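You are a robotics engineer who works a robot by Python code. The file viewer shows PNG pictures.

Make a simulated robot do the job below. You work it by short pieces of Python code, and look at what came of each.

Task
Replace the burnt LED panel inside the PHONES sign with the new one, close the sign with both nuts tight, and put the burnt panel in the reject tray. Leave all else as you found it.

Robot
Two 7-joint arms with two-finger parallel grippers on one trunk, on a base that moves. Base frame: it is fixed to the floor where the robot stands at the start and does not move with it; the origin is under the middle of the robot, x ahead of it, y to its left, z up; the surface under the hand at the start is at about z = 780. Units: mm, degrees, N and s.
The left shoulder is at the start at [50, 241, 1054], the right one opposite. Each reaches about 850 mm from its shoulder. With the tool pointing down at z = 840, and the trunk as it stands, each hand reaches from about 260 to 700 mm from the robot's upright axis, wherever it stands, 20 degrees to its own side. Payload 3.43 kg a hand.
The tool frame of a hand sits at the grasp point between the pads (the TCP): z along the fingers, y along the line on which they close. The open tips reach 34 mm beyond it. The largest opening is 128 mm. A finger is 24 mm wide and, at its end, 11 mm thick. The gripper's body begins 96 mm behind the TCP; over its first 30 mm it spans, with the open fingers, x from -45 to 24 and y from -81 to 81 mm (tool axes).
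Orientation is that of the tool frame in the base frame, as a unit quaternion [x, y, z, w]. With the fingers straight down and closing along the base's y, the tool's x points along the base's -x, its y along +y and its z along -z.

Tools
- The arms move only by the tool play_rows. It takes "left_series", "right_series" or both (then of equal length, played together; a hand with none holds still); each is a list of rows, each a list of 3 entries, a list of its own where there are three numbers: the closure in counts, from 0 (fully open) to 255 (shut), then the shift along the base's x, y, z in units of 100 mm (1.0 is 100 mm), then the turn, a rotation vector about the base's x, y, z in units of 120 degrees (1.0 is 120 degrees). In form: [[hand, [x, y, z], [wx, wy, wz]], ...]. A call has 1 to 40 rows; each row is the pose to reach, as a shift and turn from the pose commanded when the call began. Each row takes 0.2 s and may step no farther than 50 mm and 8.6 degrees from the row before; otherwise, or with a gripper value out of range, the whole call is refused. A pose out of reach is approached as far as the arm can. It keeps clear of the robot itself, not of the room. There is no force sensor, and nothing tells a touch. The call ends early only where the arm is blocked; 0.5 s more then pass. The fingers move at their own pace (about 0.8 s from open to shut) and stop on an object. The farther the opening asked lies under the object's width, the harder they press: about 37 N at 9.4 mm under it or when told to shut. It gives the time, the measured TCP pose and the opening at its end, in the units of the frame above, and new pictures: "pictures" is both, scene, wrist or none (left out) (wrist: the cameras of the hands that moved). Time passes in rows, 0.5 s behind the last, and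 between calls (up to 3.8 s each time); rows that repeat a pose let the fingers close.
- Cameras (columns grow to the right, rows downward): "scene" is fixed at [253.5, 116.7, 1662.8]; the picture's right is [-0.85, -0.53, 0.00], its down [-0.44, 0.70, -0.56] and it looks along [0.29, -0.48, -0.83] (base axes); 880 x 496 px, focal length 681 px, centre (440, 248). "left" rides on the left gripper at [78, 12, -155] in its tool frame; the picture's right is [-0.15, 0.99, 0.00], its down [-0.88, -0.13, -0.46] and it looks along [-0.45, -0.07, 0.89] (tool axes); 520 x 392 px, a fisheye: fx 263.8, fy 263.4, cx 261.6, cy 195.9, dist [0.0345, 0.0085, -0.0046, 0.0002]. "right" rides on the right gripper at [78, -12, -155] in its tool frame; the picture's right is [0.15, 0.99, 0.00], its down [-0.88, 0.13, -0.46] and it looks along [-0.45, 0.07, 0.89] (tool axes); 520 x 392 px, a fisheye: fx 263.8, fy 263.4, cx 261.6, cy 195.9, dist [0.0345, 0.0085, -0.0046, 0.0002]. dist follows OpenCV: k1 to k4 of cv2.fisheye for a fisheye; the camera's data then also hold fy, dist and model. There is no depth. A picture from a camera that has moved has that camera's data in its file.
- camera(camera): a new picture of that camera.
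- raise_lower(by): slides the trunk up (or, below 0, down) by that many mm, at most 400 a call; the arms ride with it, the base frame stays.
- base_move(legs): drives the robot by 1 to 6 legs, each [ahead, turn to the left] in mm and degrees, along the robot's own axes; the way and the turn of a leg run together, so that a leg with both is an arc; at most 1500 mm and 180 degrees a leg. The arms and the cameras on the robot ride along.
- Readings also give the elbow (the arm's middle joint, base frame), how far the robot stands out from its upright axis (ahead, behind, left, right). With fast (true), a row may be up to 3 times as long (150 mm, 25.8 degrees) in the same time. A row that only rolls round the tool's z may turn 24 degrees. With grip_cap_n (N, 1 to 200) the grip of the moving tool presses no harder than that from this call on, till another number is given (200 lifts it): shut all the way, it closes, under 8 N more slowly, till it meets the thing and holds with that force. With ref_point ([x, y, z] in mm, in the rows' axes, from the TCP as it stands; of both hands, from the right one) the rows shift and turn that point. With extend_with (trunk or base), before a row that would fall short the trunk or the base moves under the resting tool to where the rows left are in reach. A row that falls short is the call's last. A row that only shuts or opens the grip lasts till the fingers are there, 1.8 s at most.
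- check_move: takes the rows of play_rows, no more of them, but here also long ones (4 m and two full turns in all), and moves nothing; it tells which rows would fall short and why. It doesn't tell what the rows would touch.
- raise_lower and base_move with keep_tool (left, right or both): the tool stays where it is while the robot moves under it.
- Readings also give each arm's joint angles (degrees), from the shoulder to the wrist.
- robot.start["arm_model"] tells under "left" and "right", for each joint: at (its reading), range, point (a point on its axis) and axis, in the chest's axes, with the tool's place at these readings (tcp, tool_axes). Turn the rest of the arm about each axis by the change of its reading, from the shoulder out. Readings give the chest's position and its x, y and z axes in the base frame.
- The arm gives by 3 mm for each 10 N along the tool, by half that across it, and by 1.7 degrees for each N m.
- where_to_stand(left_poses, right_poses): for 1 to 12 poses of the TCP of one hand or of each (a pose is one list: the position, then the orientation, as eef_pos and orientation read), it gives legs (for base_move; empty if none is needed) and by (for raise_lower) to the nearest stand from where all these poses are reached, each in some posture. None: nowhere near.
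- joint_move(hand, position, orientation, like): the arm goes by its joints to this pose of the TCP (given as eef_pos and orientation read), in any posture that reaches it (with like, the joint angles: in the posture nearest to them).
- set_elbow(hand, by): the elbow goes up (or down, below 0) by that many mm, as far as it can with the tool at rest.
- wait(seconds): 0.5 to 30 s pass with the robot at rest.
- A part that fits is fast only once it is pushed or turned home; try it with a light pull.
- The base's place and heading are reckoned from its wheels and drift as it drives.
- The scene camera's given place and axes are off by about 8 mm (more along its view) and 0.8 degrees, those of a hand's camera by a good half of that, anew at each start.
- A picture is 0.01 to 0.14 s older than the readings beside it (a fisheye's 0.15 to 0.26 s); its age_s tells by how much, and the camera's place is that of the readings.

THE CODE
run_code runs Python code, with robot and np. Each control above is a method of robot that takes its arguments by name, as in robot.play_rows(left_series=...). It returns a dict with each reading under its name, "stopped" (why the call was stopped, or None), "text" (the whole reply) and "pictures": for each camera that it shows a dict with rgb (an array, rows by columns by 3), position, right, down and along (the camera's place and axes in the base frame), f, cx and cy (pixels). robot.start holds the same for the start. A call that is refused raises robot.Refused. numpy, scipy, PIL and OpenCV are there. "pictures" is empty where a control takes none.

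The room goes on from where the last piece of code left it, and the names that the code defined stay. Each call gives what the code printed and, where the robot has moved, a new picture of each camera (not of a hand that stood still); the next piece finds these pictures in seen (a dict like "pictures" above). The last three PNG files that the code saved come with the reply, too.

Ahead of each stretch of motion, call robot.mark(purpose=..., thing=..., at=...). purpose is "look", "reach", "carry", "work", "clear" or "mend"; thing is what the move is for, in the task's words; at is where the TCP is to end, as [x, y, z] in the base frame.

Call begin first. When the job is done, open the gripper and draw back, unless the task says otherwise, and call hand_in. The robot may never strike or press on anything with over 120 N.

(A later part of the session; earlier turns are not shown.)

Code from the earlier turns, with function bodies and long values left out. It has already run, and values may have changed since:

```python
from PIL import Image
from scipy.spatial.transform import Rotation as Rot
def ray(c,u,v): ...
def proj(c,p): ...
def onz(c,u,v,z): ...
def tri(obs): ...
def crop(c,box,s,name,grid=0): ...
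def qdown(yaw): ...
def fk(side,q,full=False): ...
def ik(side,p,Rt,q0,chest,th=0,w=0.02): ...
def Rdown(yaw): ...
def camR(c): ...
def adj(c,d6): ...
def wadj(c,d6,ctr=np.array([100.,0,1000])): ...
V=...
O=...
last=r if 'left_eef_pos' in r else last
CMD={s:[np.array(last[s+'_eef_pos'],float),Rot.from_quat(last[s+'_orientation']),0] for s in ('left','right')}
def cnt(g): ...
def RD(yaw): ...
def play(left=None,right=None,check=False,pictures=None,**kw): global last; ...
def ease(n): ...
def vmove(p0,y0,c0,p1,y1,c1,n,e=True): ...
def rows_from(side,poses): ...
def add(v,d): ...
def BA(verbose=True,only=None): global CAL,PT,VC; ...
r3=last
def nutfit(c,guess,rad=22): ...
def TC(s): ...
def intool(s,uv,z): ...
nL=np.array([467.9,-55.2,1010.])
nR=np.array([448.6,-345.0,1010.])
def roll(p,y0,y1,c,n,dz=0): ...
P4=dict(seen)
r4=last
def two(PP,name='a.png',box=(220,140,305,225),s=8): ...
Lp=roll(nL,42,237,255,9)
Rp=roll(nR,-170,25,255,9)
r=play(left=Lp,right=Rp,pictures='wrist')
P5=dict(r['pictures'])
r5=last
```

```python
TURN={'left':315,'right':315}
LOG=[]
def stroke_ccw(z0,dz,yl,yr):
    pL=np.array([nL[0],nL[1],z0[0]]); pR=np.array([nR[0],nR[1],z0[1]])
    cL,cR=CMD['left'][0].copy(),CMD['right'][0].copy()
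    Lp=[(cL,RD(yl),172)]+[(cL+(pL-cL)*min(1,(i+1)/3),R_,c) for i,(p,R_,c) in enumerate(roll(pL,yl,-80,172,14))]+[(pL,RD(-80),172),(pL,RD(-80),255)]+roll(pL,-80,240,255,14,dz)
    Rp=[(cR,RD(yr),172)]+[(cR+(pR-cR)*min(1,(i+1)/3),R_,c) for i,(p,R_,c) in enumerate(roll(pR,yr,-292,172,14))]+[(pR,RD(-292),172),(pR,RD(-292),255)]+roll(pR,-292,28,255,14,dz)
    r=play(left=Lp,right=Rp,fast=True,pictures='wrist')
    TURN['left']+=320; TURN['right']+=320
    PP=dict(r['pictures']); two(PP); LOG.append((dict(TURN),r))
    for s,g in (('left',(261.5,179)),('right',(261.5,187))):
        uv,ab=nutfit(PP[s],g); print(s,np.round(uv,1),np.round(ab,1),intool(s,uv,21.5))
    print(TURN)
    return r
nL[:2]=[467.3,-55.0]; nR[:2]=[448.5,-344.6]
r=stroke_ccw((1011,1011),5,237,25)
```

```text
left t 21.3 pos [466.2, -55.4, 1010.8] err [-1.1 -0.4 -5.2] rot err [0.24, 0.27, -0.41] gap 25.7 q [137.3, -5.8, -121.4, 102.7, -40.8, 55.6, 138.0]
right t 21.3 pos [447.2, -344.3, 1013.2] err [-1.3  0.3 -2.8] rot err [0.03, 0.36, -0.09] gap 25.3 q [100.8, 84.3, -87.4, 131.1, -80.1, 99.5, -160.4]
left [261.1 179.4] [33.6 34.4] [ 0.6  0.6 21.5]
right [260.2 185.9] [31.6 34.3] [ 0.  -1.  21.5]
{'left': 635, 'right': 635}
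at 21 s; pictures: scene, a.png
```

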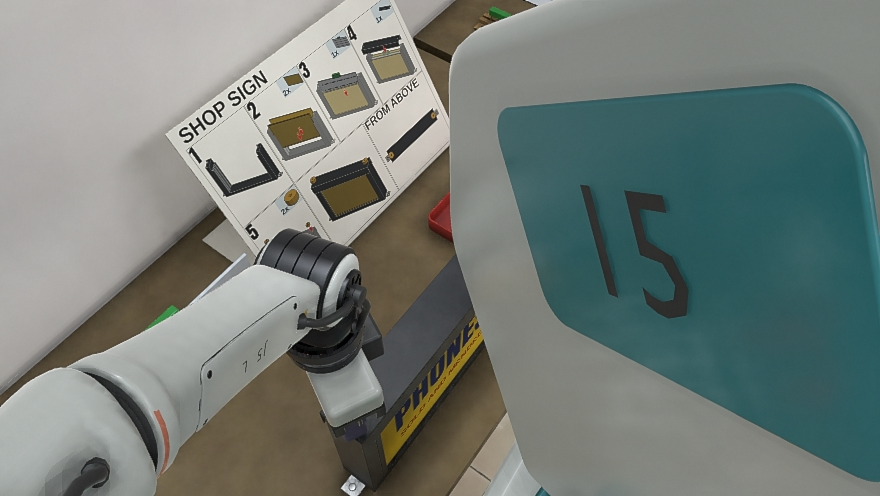

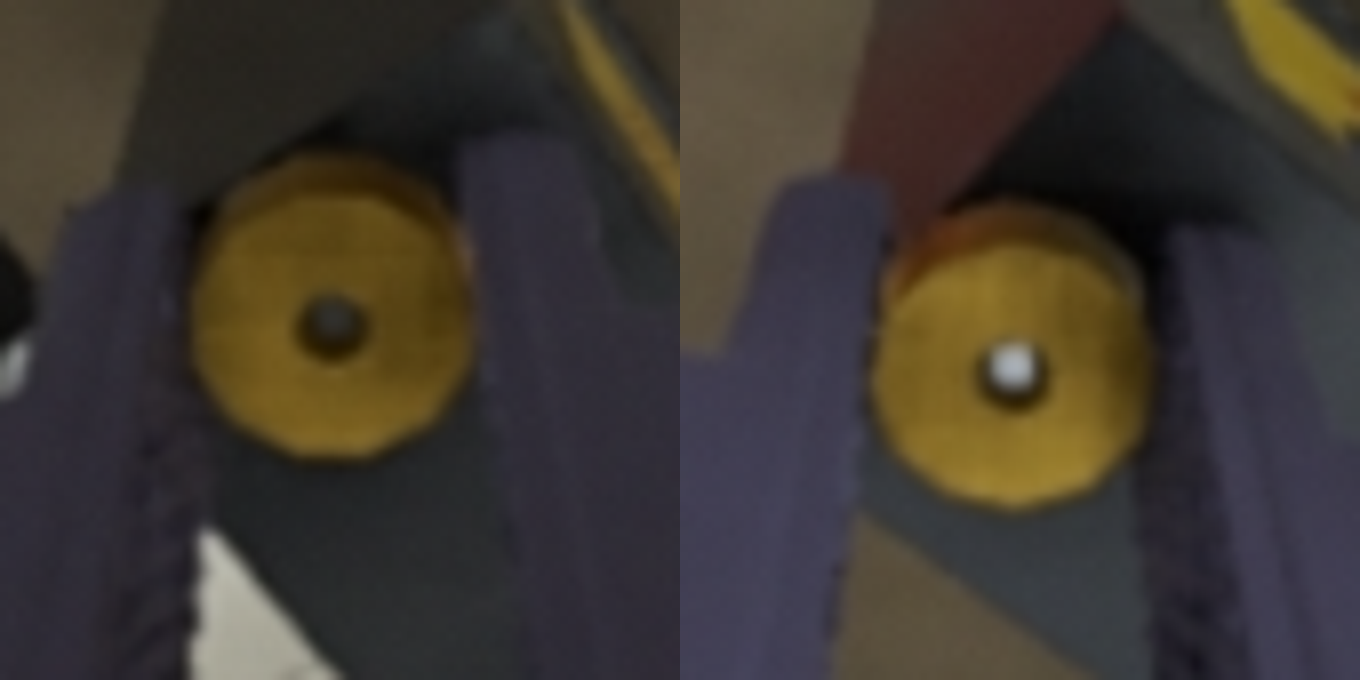

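```python
zg=1011.8
for k in range(2):
    r=stroke_ccw((zg,zg),5,240,28); zg+=0.89
    eL=r['left_eef_pos'][2]-CMD['left'][0][2]; eR=r['right_eef_pos'][2]-CMD['right'][0][2]
    if r['stopped'] or eL>-3.2 or eR>-1.0: break
```

```text
left t 31.4 pos [466.7, -55.1, 1010.2] err [-0.6 -0.1 -6.6] rot err [0.14, 0.21, 0.0] gap 25.8 q [137.1, -5.6, -121.2, 102.7, -41.1, 55.9, 138.6]
right t 31.4 pos [448.1, -344.2, 1012.9] err [-0.4  0.4 -3.9] rot err [-0.08, 0.33, 0.02] gap 25.8 q [88.8, 84.0, -74.7, 131.0, -80.5, 101.0, -160.3]
left [261.3 180.1] [33.9 34.8] [-0.   0.7 21.5]
right [260.3 186.2] [31.6 33.7] [-0.2 -0.9 21.5]
{'left': 955, 'right': 955}
left t 39.6 pos [466.5, -55.5, 1010.7] err [-0.8 -0.5 -7. ] rot err [0.2, 0.11, -0.16] gap 25.3 q [136.5, -5.6, -120.9, 103.1, -42.4, 55.6, 139.6]
right t 39.6 pos [448.3, -344.9, 1013.8] err [-0.2 -0.3 -3.9] rot err [0.03, 0.36, 0.02] gap 25.4 q [79.9, 84.0, -66.0, 131.4, -81.3, 101.3, -160.2]
left [261.  179.7] [33.9 35.1] [ 0.4  0.5 21.5]
right [260.1 185.4] [31.3 35.2] [ 0.4 -1.1 21.5]
{'left': 1275, 'right': 1275}
at 40 s; pictures: scene, a.png
```

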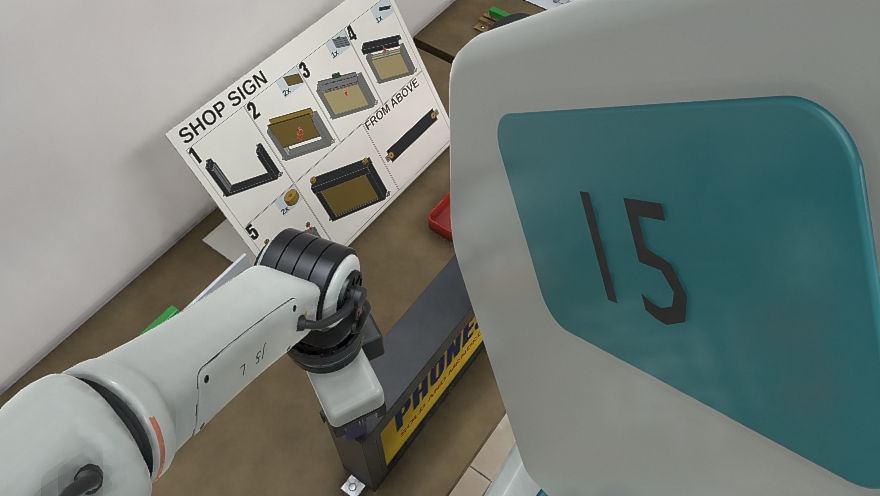

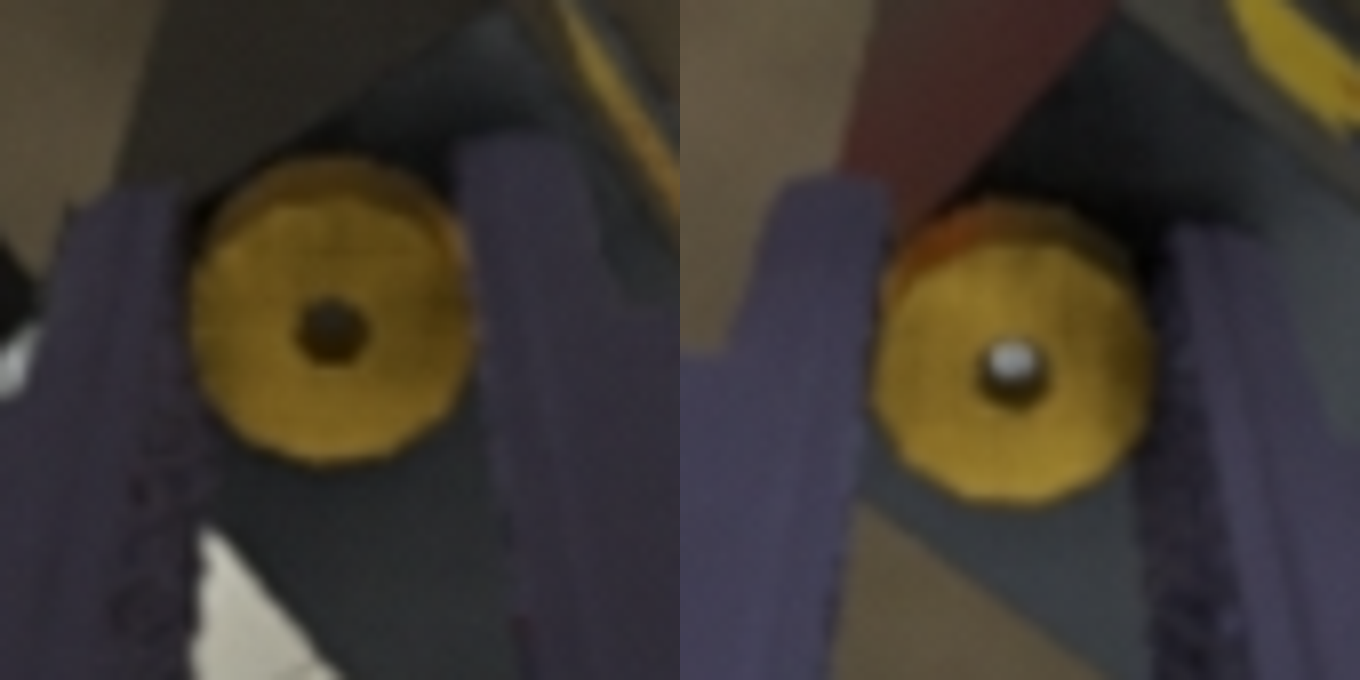

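```python
seq=[P5]+[l[1]['pictures'] for l in LOG]
def strip(seq,s,name,box=(232,135,292,215),sc=6,g=0.6):
    ims=[Image.fromarray((255*(p[s]['rgb']/255.)**g).astype(np.uint8)).crop(box).resize(((box[2]-box[0])*sc,(box[3]-box[1])*sc),Image.BICUBIC) for p in seq]
    W=Image.new('RGB',(ims[0].width*len(ims),ims[0].height))
    for i,m in enumerate(ims): W.paste(m,(i*m.width,0))
    W.save(name)
strip(seq,'left','a.png'); strip(seq,'right','b.png')
for r_ in [r3,r4,r5]+[l[1] for l in LOG]:
    out=[]
    for s in ('left','right'):
        T,A=fk(s,r_[s+'_joint angles']); out.append((np.array(r_['chest position'])+np.array(r_['chest axes']).T@T,r_[s+'_eef_pos']))
    print(r_['chest position'],out)
Image.fromarray(seq[-1]['left']['rgb']).resize((1040,784)).save('c.png')
```

```text
[136.7, 0.8, 1186.0] [(array([ 465.9,  -56.6, 1010.2]), [467.1, -56.9, 1010.4]), (array([ 447.2, -345. , 1010.6]), [448.1, -345.8, 1009.7])]
[136.8, 0.2, 1187.3] [(array([ 467.9,  -54.5, 1010.9]), [466.3, -53.5, 1009.7]), (array([ 448.2, -344.3, 1011.2]), [448.5, -343.6, 1010.9])]
[137.2, 0.8, 1185.9] [(array([ 467.7,  -54.5, 1010.9]), [466.3, -54.9, 1010.4]), (array([ 448.5, -343.8, 1011.1]), [448.3, -344.8, 1012.2])]
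[138.2, -0.6, 1186.9] [(array([ 467.8,  -56. , 1011.4]), [466.2, -55.4, 1010.8]), (array([ 449. , -344.2, 1013. ]), [447.2, -344.3, 1013.2])]
[138.0, -0.6, 1186.8] [(array([ 467.6,  -55.5, 1011.8]), [466.7, -55.1, 1010.2]), (array([ 448.9, -344.5, 1013.7]), [448.1, -344.2, 1012.9])]
[137.6, -1.0, 1191.5] [(array([ 466.2,  -56.3, 1012.7]), [466.5, -55.5, 1010.7]), (array([ 447.6, -344.5, 1015. ]), [448.3, -344.9, 1013.8])]
at 40 s; pictures: a.png, b.png, c.png
```

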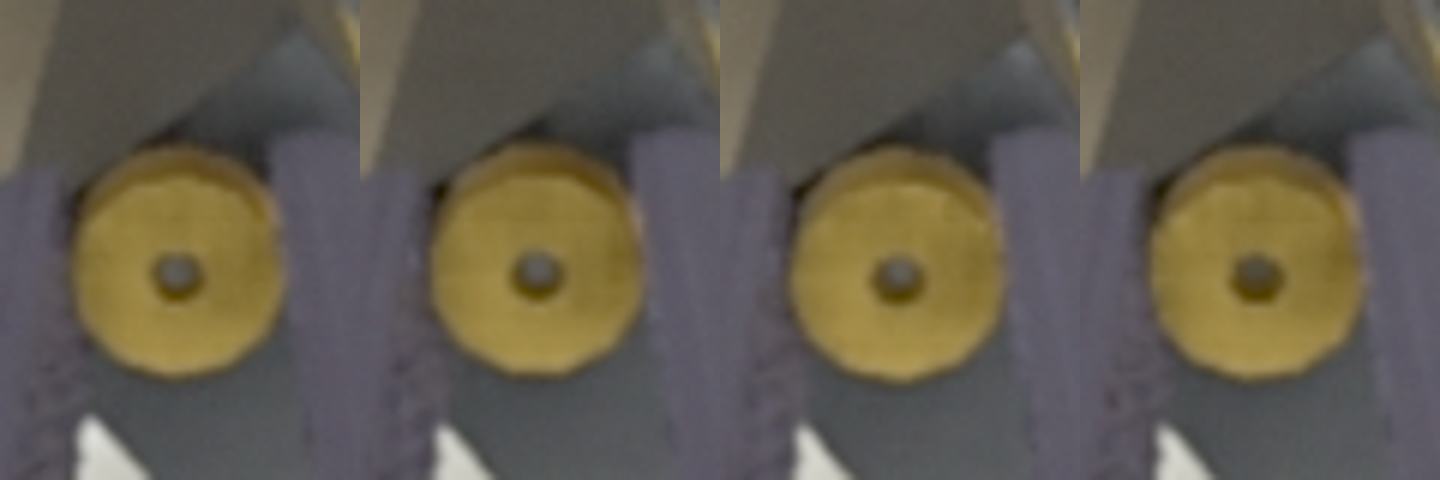

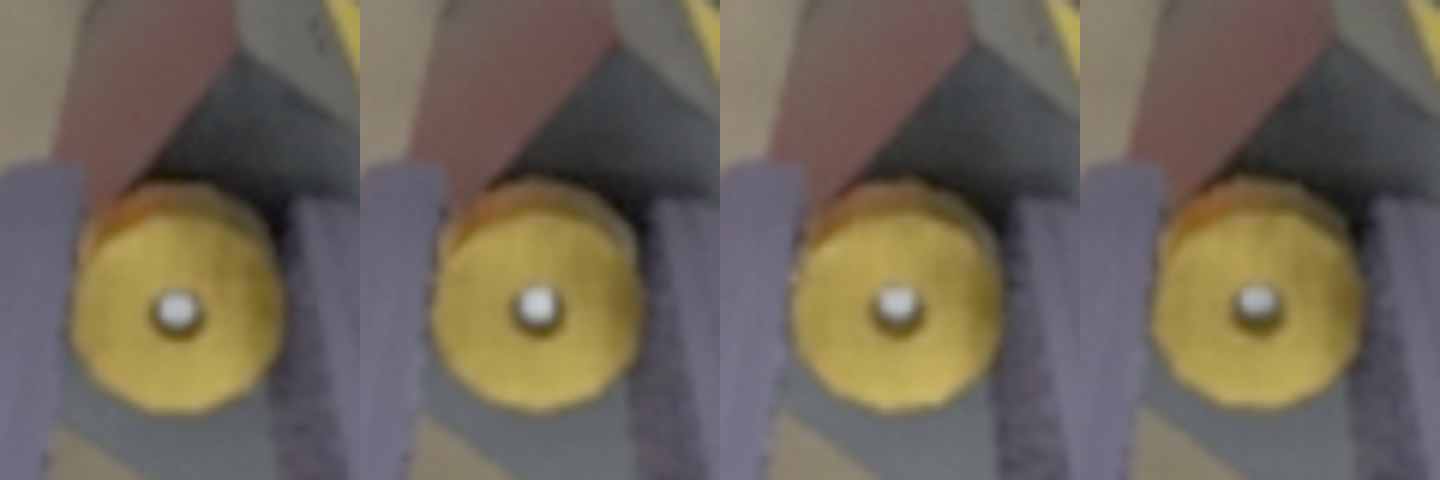

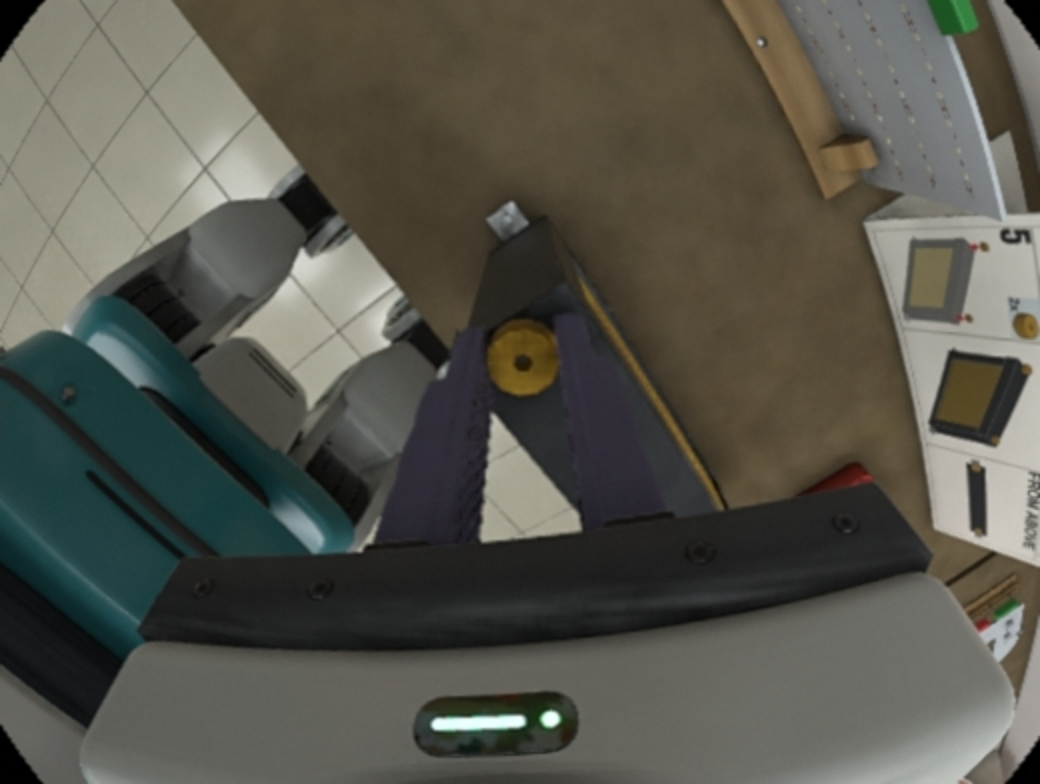

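```python
def zfk(r,s): 
    T,A=fk(s,r[s+'_joint angles']); return np.array(r['chest position'])+np.array(r['chest axes']).T@T
zgl,zgr=1012.5,1013.0
for k in range(3):
    r=stroke_ccw((zgl,zgr),5,240,28); zgl+=0.8; zgr+=0.8
    eL=r['left_eef_pos'][2]-CMD['left'][0][2]; eR=r['right_eef_pos'][2]-CMD['right'][0][2]
    print('fk',zfk(r,'left'),zfk(r,'right'))
    if r['stopped'] or eL>-3.8 or eR>-1.5: break
seq=[l[1]['pictures'] for l in LOG[-4:]]
strip(seq,'left','a.png'); strip(seq,'right','b.png')
```

```text
left t 47.0 pos [468.2, -56.2, 1016.3] err [ 0.9 -1.2 -1.2] rot err [0.02, -0.26, -0.16] gap 25.7 q [136.1, -5.3, -120.6, 103.4, -43.3, 55.5, 140.1]
right t 47.0 pos [448.9, -345.5, 1019.2] err [ 0.4 -0.9  1.2] rot err [0.03, 0.36, 0.02] gap 25.6 q [72.7, 83.4, -58.6, 131.0, -81.7, 102.3, -160.3]
left [261.4 180.8] [34.1 35. ] [-0.6  0.6 21.5]
right [260.4 187.2] [32.  33.9] [-1.  -0.7 21.5]
{'left': 1595, 'right': 1595}
fk [ 466.2  -55.8 1016.9] [ 448.6 -344.5 1019.5]
at 47 s; pictures: scene, right, left, a.png, b.png
```

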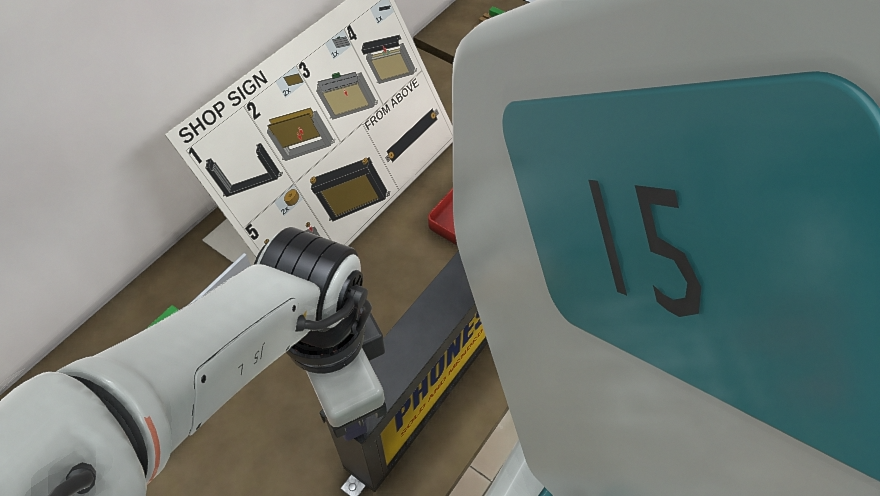

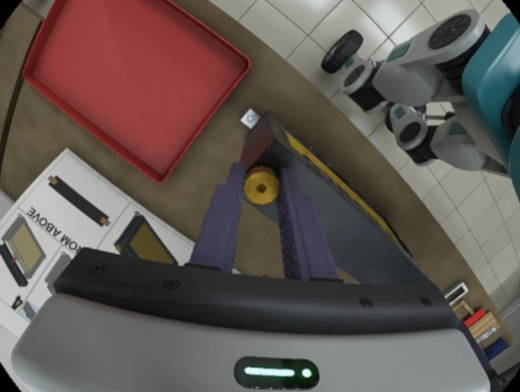

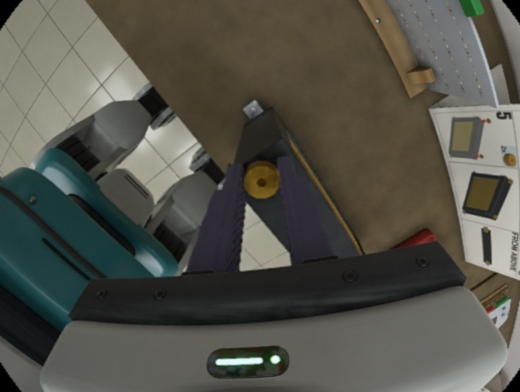

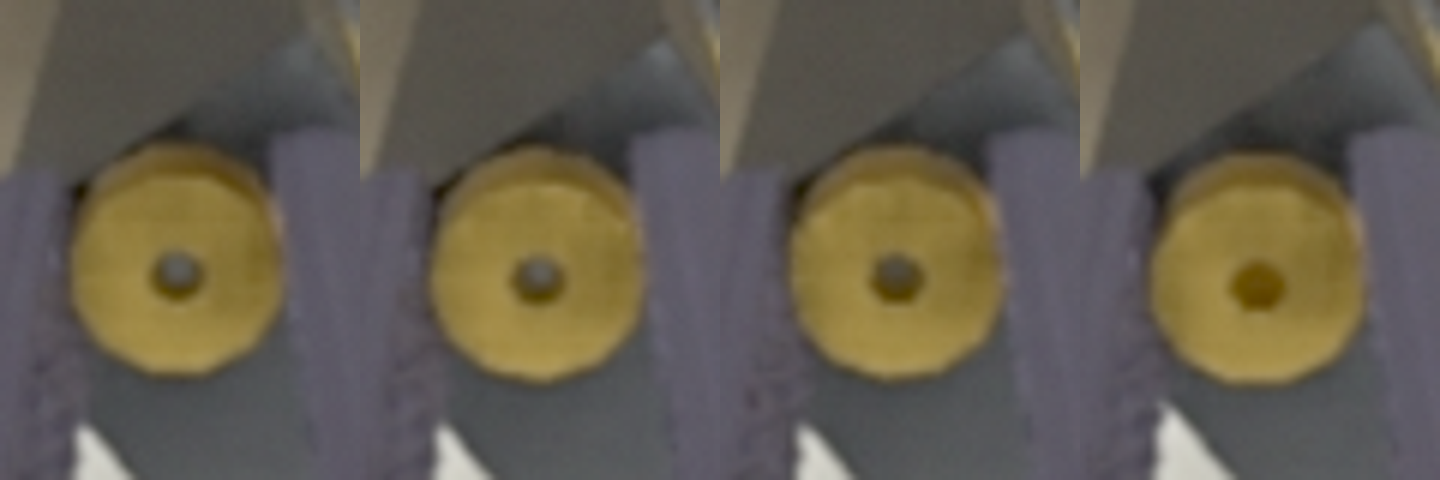

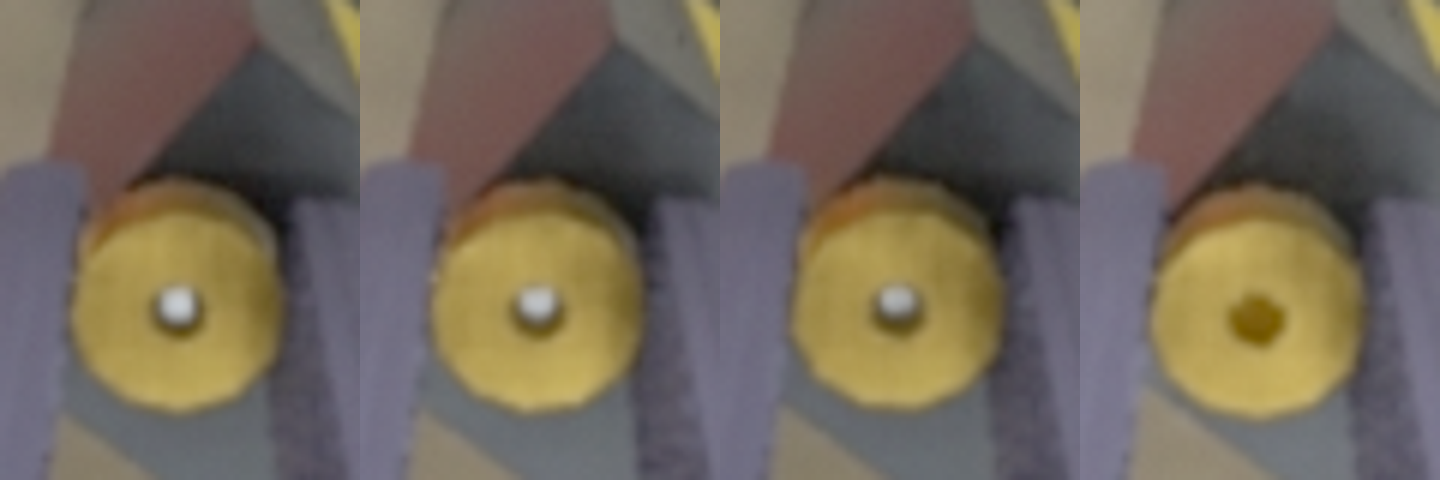

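```python
from scipy.interpolate import PchipInterpolator
from scipy.spatial.transform import Slerp
def path(side,wps,v=42,w=8.0,n=None,start=None,acc=2.0,dec=2.5):
    st=start or CMD[side]
    W=[(np.array(st[0],float),st[1],st[2])]+[(np.array(p,float),R_,c) for p,R_,c in wps]
    d=[max(np.linalg.norm(W[i+1][0]-W[i][0])/v,np.degrees((W[i+1][1]*W[i][1].inv()).magnitude())/w,0.3) for i in range(len(W)-1)]
    s=np.r_[0,np.cumsum(d)]
    fp=PchipInterpolator(s,np.array([x[0] for x in W])); sl=Slerp(s,Rot.concatenate([x[1] for x in W])); cs=[x[2] for x in W]
    ss=np.linspace(0,s[-1],600); pp=fp(ss); RR=sl(ss)
    cost=np.maximum(np.linalg.norm(np.diff(pp,axis=0),axis=1)/v,np.degrees((RR[1:]*RR[:-1].inv()).magnitude())/w)+1e-6
    C=np.r_[0,np.cumsum(cost)]
    N=max(n or 0,int(np.ceil(C[-1]+(acc+dec)/2)))
    t=np.linspace(0,N,400); vel=np.minimum(1,np.minimum(t/min(acc,N/2),(N-t)/min(dec,N/2))); X=np.r_[0,np.cumsum((vel[1:]+vel[:-1])/2)]; X=X/X[-1]*C[-1]
    u=np.clip(np.interp(np.interp(np.arange(1,N+1),t,X),C,ss),0,s[-1])
    return [(fp(a),sl(a),float(np.interp(a,s,cs))) for a in u]
def both(lw,rw,**k):
    n=max(len(path('left',lw,**k)),len(path('right',rw,**k)))
    return path('left',lw,n=n,**k),path('right',rw,n=n,**k)
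FREE={s:(CMD[s][0].copy(),np.array(last[s+'_eef_pos'])) for s in CMD}; PF=dict(seen); rF=last
putL=np.array([455,95,816.]); putR=np.array([590,-340,815.])
cl,cr=CMD['left'][0],CMD['right'][0]
Lw=[(cl+[0,0,14],RD(240),255),(cl+[0,0,28],RD(236),255),([458,60,1010],RD(205),255),(putL+[0,0,70],RD(182),255),(putL+[0,0,12],RD(180),255)]
Rw=[(cr+[0,0,14],RD(28),255),(cr+[0,0,28],RD(24),255),([565,-342,1020],RD(-45),255),(putR+[0,0,90],RD(-90),255),(putR+[0,0,12],RD(-94),255)]
Lp,Rp=both(Lw,Rw)
print(len(Lp)); play(left=Lp,right=Rp,check=True)
for a,b in zip(Lp,Rp): print(a[0],b[0],round((b[1]*RD(0).inv()).as_rotvec(degrees=True)[2]))
```

```text
20
every row is in reach
[ 467.3  -55.  1023. ] [ 448.5 -344.6 1028. ] 28
[ 467.3  -55.  1038.7] [ 448.6 -344.6 1046. ] 23
[ 467.2  -54.1 1045.3] [ 452.7 -344.5 1045.5] 15
[ 466.6  -45.7 1043.8] [ 462.5 -344.4 1044.4] 8
[ 465.3  -30.4 1040.8] [ 476.3 -344.1 1042.6] 0
[ 463.7  -10.7 1036.5] [ 492.9 -343.8 1040.1] -8
[ 462.    10.6 1031. ] [ 510.7 -343.4 1037. ] -15
[ 460.4   31.3 1024.6] [ 528.3 -343.1 1033.4] -23
[ 458.9   48.8 1017.3] [ 544.2 -342.7 1029.3] -30
[ 458.    60.6 1009.4] [ 557.1 -342.3 1024.6] -38
[457.2  69.8 995.6] [ 565.5 -342.  1019.5] -46
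[456.5  78.2 975.5] [ 571.7 -341.6 1010.4] -53
[455.9  84.7 954.4] [ 577.6 -341.2  995.6] -61
[455.5  89.7 932.8] [ 582.7 -340.7  976.1] -69
[455.1  93.3 911. ] [ 586.8 -340.3  953. ] -76
[455.   95.  888.9] [ 589.3 -340.1  927.1] -84
[455.   95.  866.8] [ 590.  -340.   897.1] -91
[455.   95.  845.7] [ 590.  -340.   859.1] -93
[455.   95.  832.4] [ 590. -340.  835.] -94
[455.  95. 828.] [ 590. -340.  827.] -94
at 47 s; pictures: scene
```

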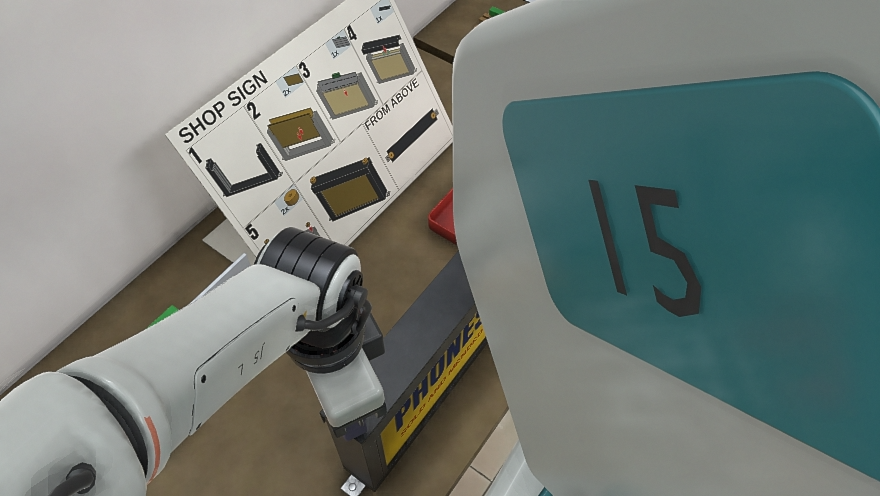

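```python
robot.mark(purpose="carry",thing="both nuts to the table",at=putL.tolist())
putL[2]=815; putR[2]=813.5
Lw[-1]=(putL,RD(180),255); Rw[-1]=(putR,RD(-94),255)
Lp,Rp=both(Lw,Rw,dec=4)
r=play(left=Lp,right=Rp)
print(zfk(r,'left'),zfk(r,'right'),r['left_elbow'],r['right_elbow'],r['chest position'])
```

```text
left t 51.6 pos [454.1, 94.0, 814.2] err [-0.9 -1.  -0.8] rot err [0.11, -0.11, 0.0] gap 25.7 q [97.9, 20.8, -129.4, 120.4, -103.4, 55.0, 101.5]
right t 51.6 pos [589.9, -339.2, 814.3] err [-0.1  0.8  0.8] rot err [0.07, -0.41, -0.3] gap 25.6 q [56.0, 58.2, -71.3, 95.2, -108.3, 80.5, -50.5]
[453.2  94.1 814.4] [ 590.6 -338.9  814.3] [479.8, 335.3, 1226.2] [337.7, -497.5, 1104.8] [136.4, 0.1, 1198.5]
at 52 s; pictures: scene, right, left
```

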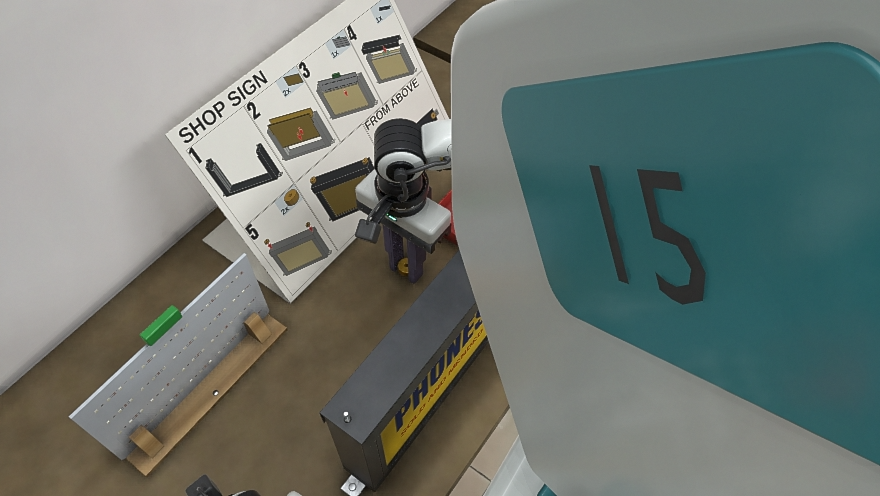

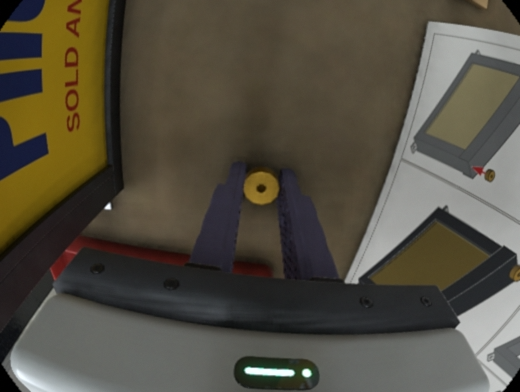

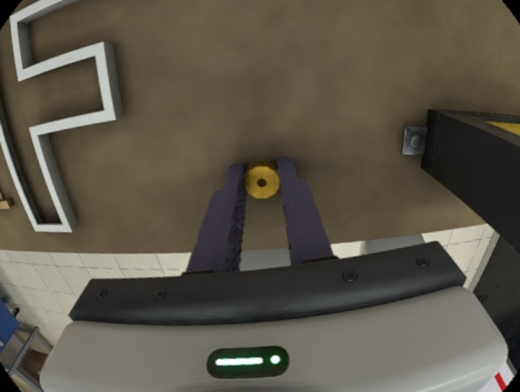

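```python
P6=dict(seen); r6=last
for s,g in (('left',(261.5,181)),('right',(261.5,187))):
    uv,ab=nutfit(P6[s],g); print(s,np.round(uv,1),np.round(ab,1),intool(s,uv,21.5))
crop(P6['left'],(380,90,480,190),9,'a.png',10)
crop(P6['right'],(390,0,500,90),9,'b.png',10)
crop(P6['scene'],(310,390,390,460),12,'c.png',10)
```

```text
left [262.4 181.7] [31.3 34.1] [-1.4  1.3 21.5]
right [260.8 187.5] [33.1 33.9] [-1.2 -0.4 21.5]
at 52 s; pictures: a.png, b.png, c.png
```

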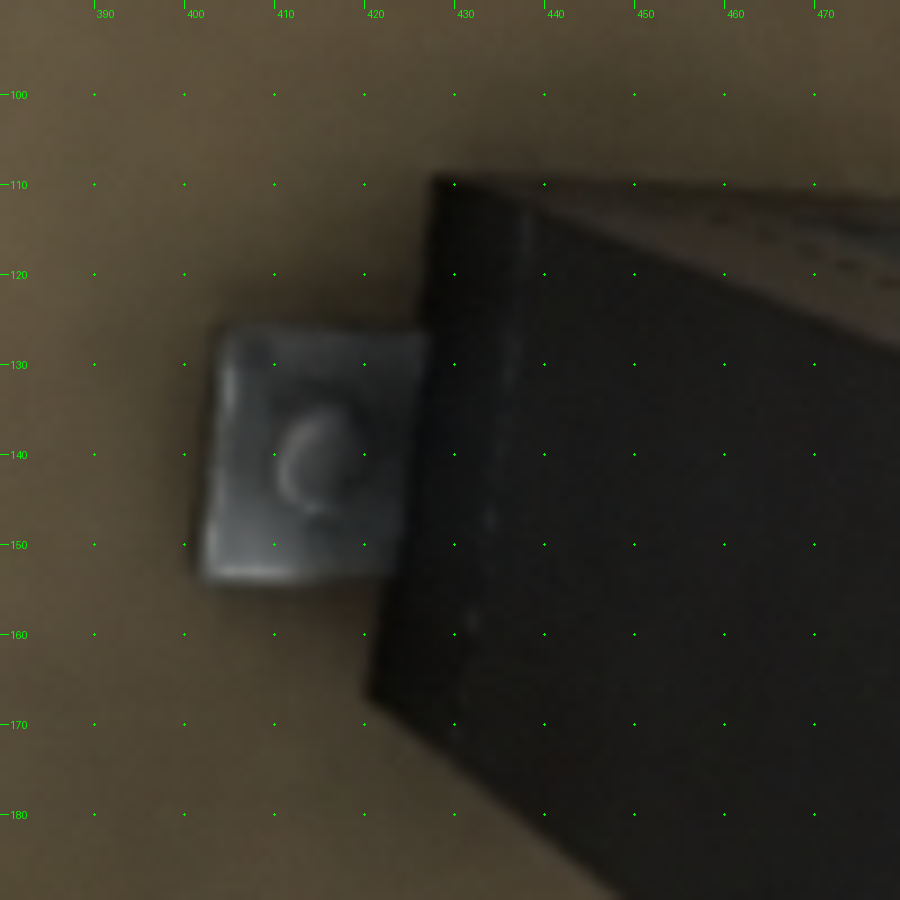

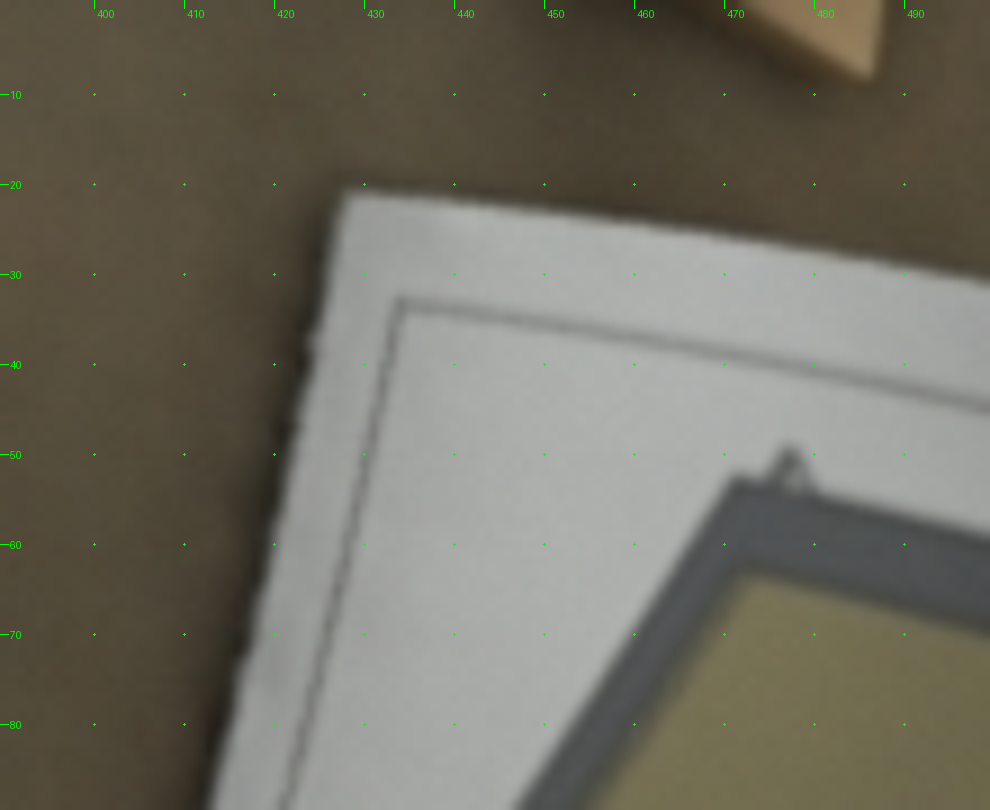

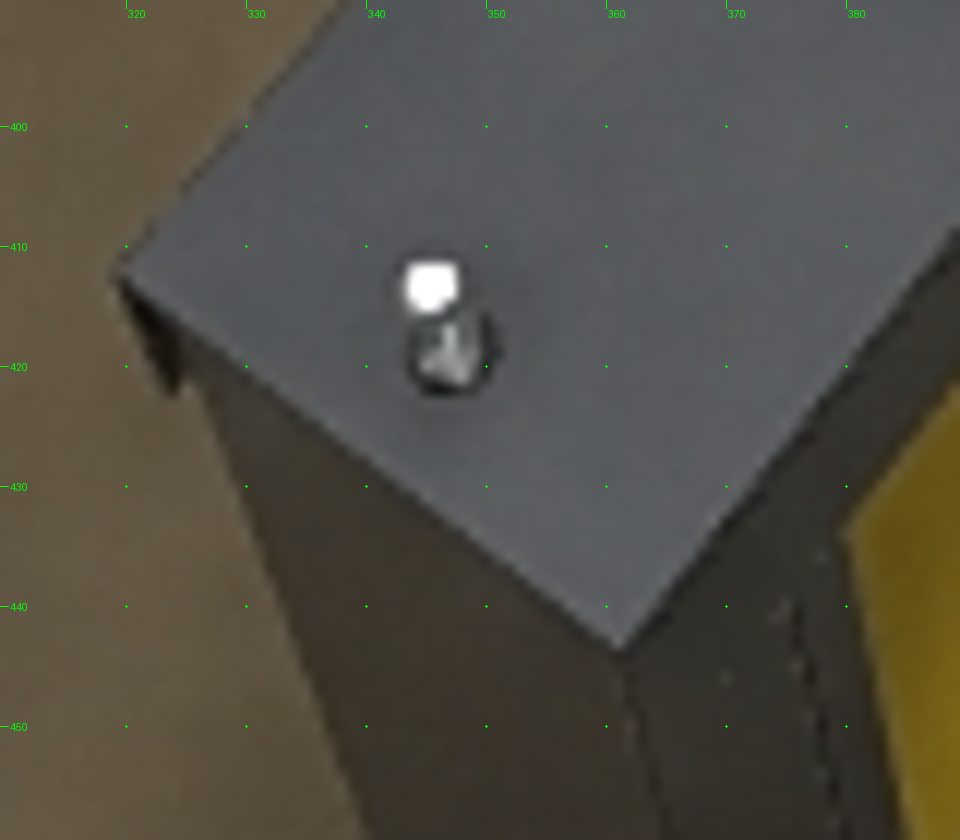

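```python
V['L6']=('left',P6['left'],2); V['R6']=('right',P6['right'],2)
add('L6',{'bNL':(420.3,167),'footL':(415.7,140.5),'bFL':(427.7,109)})
add('L3',{'bFL':(280,116.7)}); add('L2',{'bFL':(273.5,113.5)}); add('S',{'bFL':(343,467.5)})
add('R6',{'bdL':(427.7,20.7),'stR':(486.3,8)})
for n in ('trNL','trFL'): O[n].pop('R3',None)
BA(only=['nutL','nutR','rNL','rFL','rNR','rFR','footL','bNL','bFL','bdL','stR','stL','pTL','pTR','gTL','gTR','pBL'])
```

```text
{'scene': [6.8, -3.65, 1.06, 0.34, -0.13, -0.37], 'left': [-0.22, -0.73, -3.17, -0.72, 0.17, -0.15], 'right': [-0.94, -1.73, -0.45, 0.32, 0.28, -0.48]} [  0.6   0.3   0.4  -0.   -0.   -0.4 -10.3   2.3  -0.5   0.   -0.3  -0.4] 513.3600961198083
nutL [467.4 -55.7 989.7] [0.5 0.5 0.9] {'S': 0.2, 'L0': 0.1, 'R0': 0.5, 'L1': 0.3, 'R1': 0.1, 'L2': 0.3, 'R2': 0.3, 'L3': 0.2}
nutR [ 448.7 -345.3  990.1] [0.6 0.6 1. ] {'S': 0.3, 'L0': 0.1, 'L1': 0.3, 'R1': 0.3, 'R2': 0.1, 'R3': 0.4}
footL [468.9 -33.5 784.3] [0.6 0.6 1.6] {'S': 0.8, 'L0': 0.9, 'L1': 0.9, 'L2': 0.3, 'L3': 0.2, 'L6': 0.2}
rNL [440.2 -42.7 973.5] [0.5 0.5 1. ] {'S': 0.3, 'L0': 0.5, 'L1': 1.0, 'R1': 0.4, 'R0': 1.6, 'L2': 0.2, 'R2': 0.4, 'L3': 0.3}
rFL [496.7 -45.8 973.6] [0.5 0.5 1. ] {'S': 0.1, 'L0': 0.1, 'L1': 0.4, 'R1': 0.2, 'L2': 0.3, 'R2': 0.2}
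rNR [ 419.9 -355.   973.9] [0.6 0.6 1. ] {'S': 0.5, 'L0': 1.0, 'L1': 0.6, 'R0': 1.0, 'R2': 0.6, 'R3': 0.2}
rFR [ 476.1 -359.1  973.7] [0.6 0.6 1. ] {'S': 0.4, 'L0': 0.6, 'L1': 0.3, 'R1': 0.5, 'R2': 0.2}
bNL [442.7 -44.  779.5] [0.6 0.6 1.4] {'S': 0.3, 'L0': 1.1, 'R0': 0.3, 'L2': 0.3, 'L3': 0.4, 'L6': 0.1}
stL [706.5  96.8 770.6] [2.1 1.1 3.6] {'S': 0.9, 'L0': 0.4, 'L1': 0.4, 'R1': 2.2, 'L2': 0.7}
stR [ 692.1 -170.8  770.2] [2.3 1.6 3.6] {'S': 1.9, 'L0': 1.0, 'L1': 1.4, 'R1': 4.4, 'L2': 1.4, 'R6': 78.2}
pTL [741.8  97.8 933. ] [1.5 0.9 1.7] {'S': 0.3, 'L1': 0.3, 'L2': 0.3}
pTR [ 723.9 -173.   933. ] [1.2 0.9 1.7] {'S': 0.3, 'L1': 0.9, 'R1': 0.2}
pBL [750.6  98.5 766.9] [3.6 1.1 6.1] {'S': 0.3, 'L0': 1.4, 'L1': 1.0}
gTL [739.2 -14.1 946.4] [2.2 0.9 2.7] {'S': 0.2, 'L1': 0.5, 'L2': 0.3}
gTR [735.8 -64.1 946.8] [2.2 1.  2.7] {'S': 0.8, 'L1': 0.9, 'L2': 0.9}
bdL [ 703.8 -199.6  782.1] [1.2 0.8 1.9] {'S': 1.3, 'L0': 0.3, 'L1': 1.3, 'R1': 0.7, 'L2': 0.3, 'R6': 1.3}
bFL [493.6 -46.5 780. ] [0.6 0.8 1.8] {'L6': 0.1, 'L3': 0.2, 'L2': 0.1, 'S': 0.1}
at 52 s; pictures: none, as the robot has not moved
```

```python
del O['stR']['R6']
BA(only=['nutL','nutR','rNL','rFL','rNR','rFR','bNL','bFL','stR','stL','pTL','pTR','gTL','gTR','pBL'])
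SC=(PT['nutL']+PT['nutR'])/2; SC[2]=0
ey=PT['nutL']-PT['nutR']; ey[2]=0; ey/=np.linalg.norm(ey); ex=np.array([ey[1],-ey[0],0]); ez=np.array([0,0,1.])
SY=np.degrees(np.arctan2(ex[1],ex[0])); print(SC,SY,np.linalg.norm(PT['nutL']-PT['nutR']))
def sg(a,b,z): return SC+a*ex+b*ey+z*ez
def tosg(p): d=np.array(p)-SC; return np.array([d@ex,d@ey,d[2]])
def onplane(c,u,v,p0,n):
    o,d=ray(c,u,v); return o+d*((p0-o)@n)/(d@n)
print('skirt',tosg(onplane(VC['R0'],234,228.5,sg(-28.3,0,0),ex)),tosg(onplane(VC['S'],324,422.3,sg(28,0,0),ex)),tosg(onplane(VC['L3'],295.5,149,sg(27.5,0,0),ex)))
print('window',[tosg(onplane(VC['R0'],u,v,sg(-22,0,0),ex)) for u,v in [(261,182.5),(261,232.5)]])
print({n:tosg(PT[n]) for n in ['rNL','rFL','rNR','rFR','bNL','bFL']})
def tilt(R_,axis,deg): return Rot.from_rotvec(np.array(axis)*np.radians(deg))*R_
for ph in (0,15,25):
    Rr=tilt(RD(90+SY),ex,-ph); tz=Rr.apply([0,0,1]); G=sg(0,0,953)-34*tz
    Lw=[(putL,RD(180),165),(putL+[0,0,90],RD(170),150),([458,20,1040],tilt(RD(130),ex,-ph/2),100),(G+[0,30,60],Rr,80),(G,Rr,80),(G+[0,0,60],Rr,80)]
    Lp=path('left',Lw); print(ph,tz,G,len(Lp)); play(left=Lp,check=True)
    print(ik('left',G,Rr.as_matrix(),np.array(last['left_joint angles']),np.array(last['chest position']),0.2))
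```

```text
{'scene': [5.51, -4.1, 2.74, 0.25, -0.03, -0.38], 'left': [-0.35, -0.49, -2.44, -0.65, 0.18, -0.12], 'right': [-0.7, -1.75, 0.7, 0.31, 0.26, -0.38]} [  0.    0.3   0.5  -0.   -0.   -0.4 -10.8   1.7  -0.3   0.1  -0.2  -0.4] 81.3841110967662
nutL [467.2 -55.7 989.2] [0.5 0.5 0.9] {'S': 0.2, 'L0': 0.2, 'R0': 0.5, 'L1': 0.2, 'R1': 0.1, 'L2': 0.3, 'R2': 0.4, 'L3': 0.1}
nutR [ 448.4 -344.9  989.6] [0.5 0.6 0.9] {'S': 0.2, 'L0': 0.0, 'L1': 0.2, 'R1': 0.3, 'R2': 0.1, 'R3': 0.4}
rNL [440.  -42.7 973.1] [0.5 0.5 0.9] {'S': 0.2, 'L0': 0.4, 'L1': 1.0, 'R1': 0.4, 'R0': 1.6, 'L2': 0.3, 'R2': 0.4, 'L3': 0.3}
rFL [496.5 -45.8 973.2] [0.5 0.5 0.9] {'S': 0.2, 'L0': 0.1, 'L1': 0.4, 'R1': 0.2, 'L2': 0.3, 'R2': 0.3}
rNR [ 419.6 -354.5  973.3] [0.6 0.6 1. ] {'S': 0.5, 'L0': 1.0, 'L1': 0.7, 'R0': 0.8, 'R2': 0.7, 'R3': 0.1}
rFR [ 475.8 -358.6  973.2] [0.6 0.6 1. ] {'S': 0.3, 'L0': 0.6, 'L1': 0.4, 'R1': 0.5, 'R2': 0.3}
bNL [442.4 -43.8 779.2] [0.6 0.6 1.4] {'S': 0.1, 'L0': 1.1, 'R0': 0.4, 'L2': 0.3, 'L3': 0.3, 'L6': 0.1}
stL [700.4  95.7 780.8] [1.4 1.  2.1] {'S': 0.3, 'L0': 0.6, 'L1': 0.1, 'R1': 0.4, 'L2': 0.5}
stR [ 683.  -164.9  780.9] [1.2 0.9 2.1] {'S': 0.4, 'L0': 0.4, 'L1': 0.3, 'R1': 0.6, 'L2': 0.3}
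pTL [740.7  97.4 933. ] [1.4 0.9 1.7] {'S': 0.4, 'L1': 0.3, 'L2': 0.3}
pTR [ 722.6 -172.7  932.9] [1.2 0.9 1.6] {'S': 0.4, 'L1': 0.7, 'R1': 0.1}
pBL [748.1  98.2 769.1] [3.6 1.1 6.1] {'S': 0.3, 'L0': 1.5, 'L1': 1.0}
gTL [737.7 -14.1 947. ] [2.1 0.8 2.7] {'S': 0.1, 'L1': 0.6, 'L2': 0.2}
gTR [734.4 -63.9 946.6] [2.1 1.  2.7] {'S': 0.7, 'L1': 0.9, 'L2': 1.1}
bFL [493.2 -46.4 779.5] [0.6 0.8 1.7] {'L6': 0.1, 'L3': 0.2, 'L2': 0.1, 'S': 0.1}
[ 457.8 -200.3    0. ] -3.7183516350137467 289.7662716710562
skirt [ -28.3 -156.7  946.7] [ 28.  156.2 941.1] [ 27.5 158.  946.9]
window [array([ -22. , -126.5,  801.5]), array([ -22. , -126.6,  936. ])]
{'rNL': array([-28. , 156.1, 973.1]), 'rFL': array([ 28.6, 156.7, 973.2]), 'rNR': array([ -28.1, -156.4,  973.3]), 'rFR': array([  28.2, -156.8,  973.2]), 'bNL': array([-25.4, 155.2, 779.2]), 'bFL': array([ 25.4, 155.9, 779.5])}
0 [ 0.  0. -1.] [ 457.8 -200.3  987. ] 19
left hand would fall short: row 15, 16, 17, 18, 19 (row 15: the arm would meet the robot's body; short by 19.0 mm and 2.0 degrees; no clear posture reaches the last pose from here; it does with the tool turned by [-11.0, -10.0, 0.0] degrees about the base axes; with extend_with the robot looks for a place from which the rows are in reach)
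(array([ 95.4, -23. , -90.2,  71.9, -84.6,  89. ,   0.9]), np.float64(1.7148032577578545), array([ 462.4,  102.8, 1224.5]))
15 [-0.  -0.3 -1. ] [ 458.3 -191.5  985.8] 19
every row is in reach
(array([102.6, -10.7, -98.1,  88.8, -78.2,  65.1,   3.8]), np.float64(0.012563340788159584), array([ 480.2,  165.7, 1261.2]))
25 [-0.  -0.4 -0.9] [ 458.7 -186.   983.8] 19
every row is in reach
(array([100.4,  -2.7, -99.2,  97.9, -83.4,  54.3,   5.9]), np.float64(0.009040235231036406), array([ 490. ,  208.3, 1250.9]))
at 52 s; pictures: scene
```

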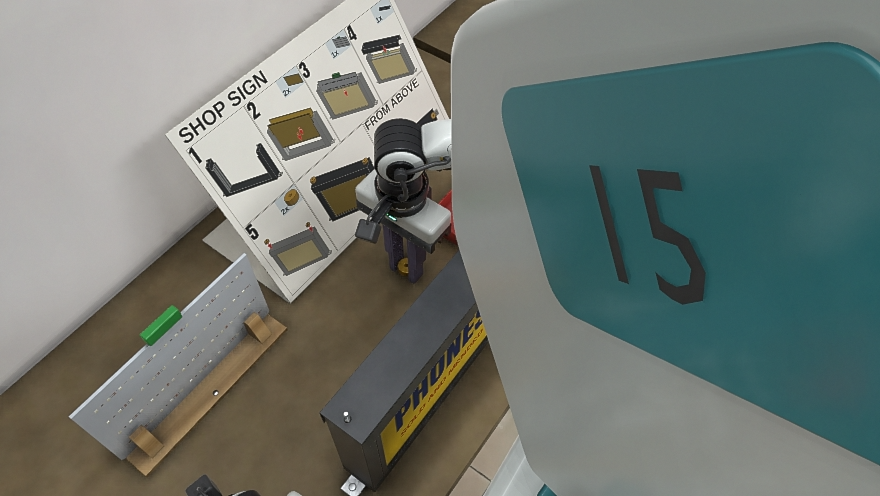

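```python
Rrail=tilt(RD(90+SY),ex,-22); tzr=Rrail.apply([0,0,1]); Grail=sg(0,-4,951)-34*tzr
robot.mark(purpose="reach",thing="top rail of the sign",at=Grail.tolist())
waitR=np.array([500,-405,1090.]); RP=RD(-90+SY)
op=[(putL,RD(180),160)],[(putR,RD(-94),160)]
for s in CMD: CMD[s][2]=160
Lw=[(putL+[0,0,35],RD(180),160),(putL+[0,0,110],RD(165),140),([458,45,1015],tilt(RD(135),ex,-8),100),([460,-90,1062],tilt(RD(100),ex,-18),80),(Grail-55*tzr,Rrail,80),(Grail-20*tzr,Rrail,80)]
Rw=[(putR+[0,0,35],RD(-94),160),(putR+[0,0,170],RP,160),(waitR,RP,160)]
Lp,Rp=both(Lw,Rw)
Lp=op[0]+Lp; Rp=op[1]+Rp
for a in Lp: print(tosg(a[0]),a[2])
r=play(left=Lp,right=Rp)
```

```text
[-21.9 294.5 815. ] 160
[-21.9 294.5 825. ] 160.0
[-21.9 294.5 855.1] 158.69913791035586
[-21.9 294.5 895.1] 148.6922557755787
[-21.9 294.4 929.2] 138.5524438523866
[-21.1 288.8 956.4] 128.70106844519967
[-19.4 276.6 980.3] 118.84969303801266
[ -17.4  260.5 1000.4] 108.99831763082554
[ -15.5  243.3 1016.2] 99.63574909125008
[ -13.6  222.3 1030.2] 95.43255062028575
[ -11.3  195.7 1043.3] 91.22935214932146
[  -8.9  165.1 1053.9] 87.0261536783572
[  -6.4  132.5 1060.6] 82.82295520739297
[  -4.1   97.2 1061. ] 80.0
[  -1.7   58.6 1050.6] 80.0
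[   0.1   27.2 1031. ] 80.0
[   0.1   18.  1008.9] 80.0
[  -0.    16.2 1001.1] 80.0
left t 56.0 pos [458.1, -185.1, 1000.5] err [-0.7 -1.  -0.6] rot err [-0.2, 0.06, -0.26] gap 87.6 q [103.9, -3.6, -97.7, 96.5, -79.0, 58.1, 5.1]
right t 56.0 pos [501.9, -404.2, 1088.9] err [ 1.9  0.8 -1.1] rot err [-0.08, 0.08, -0.42] gap 47.4 q [83.2, 77.9, -57.0, 111.3, -81.3, 115.0, -51.2]
at 56 s; pictures: scene, right, left
```

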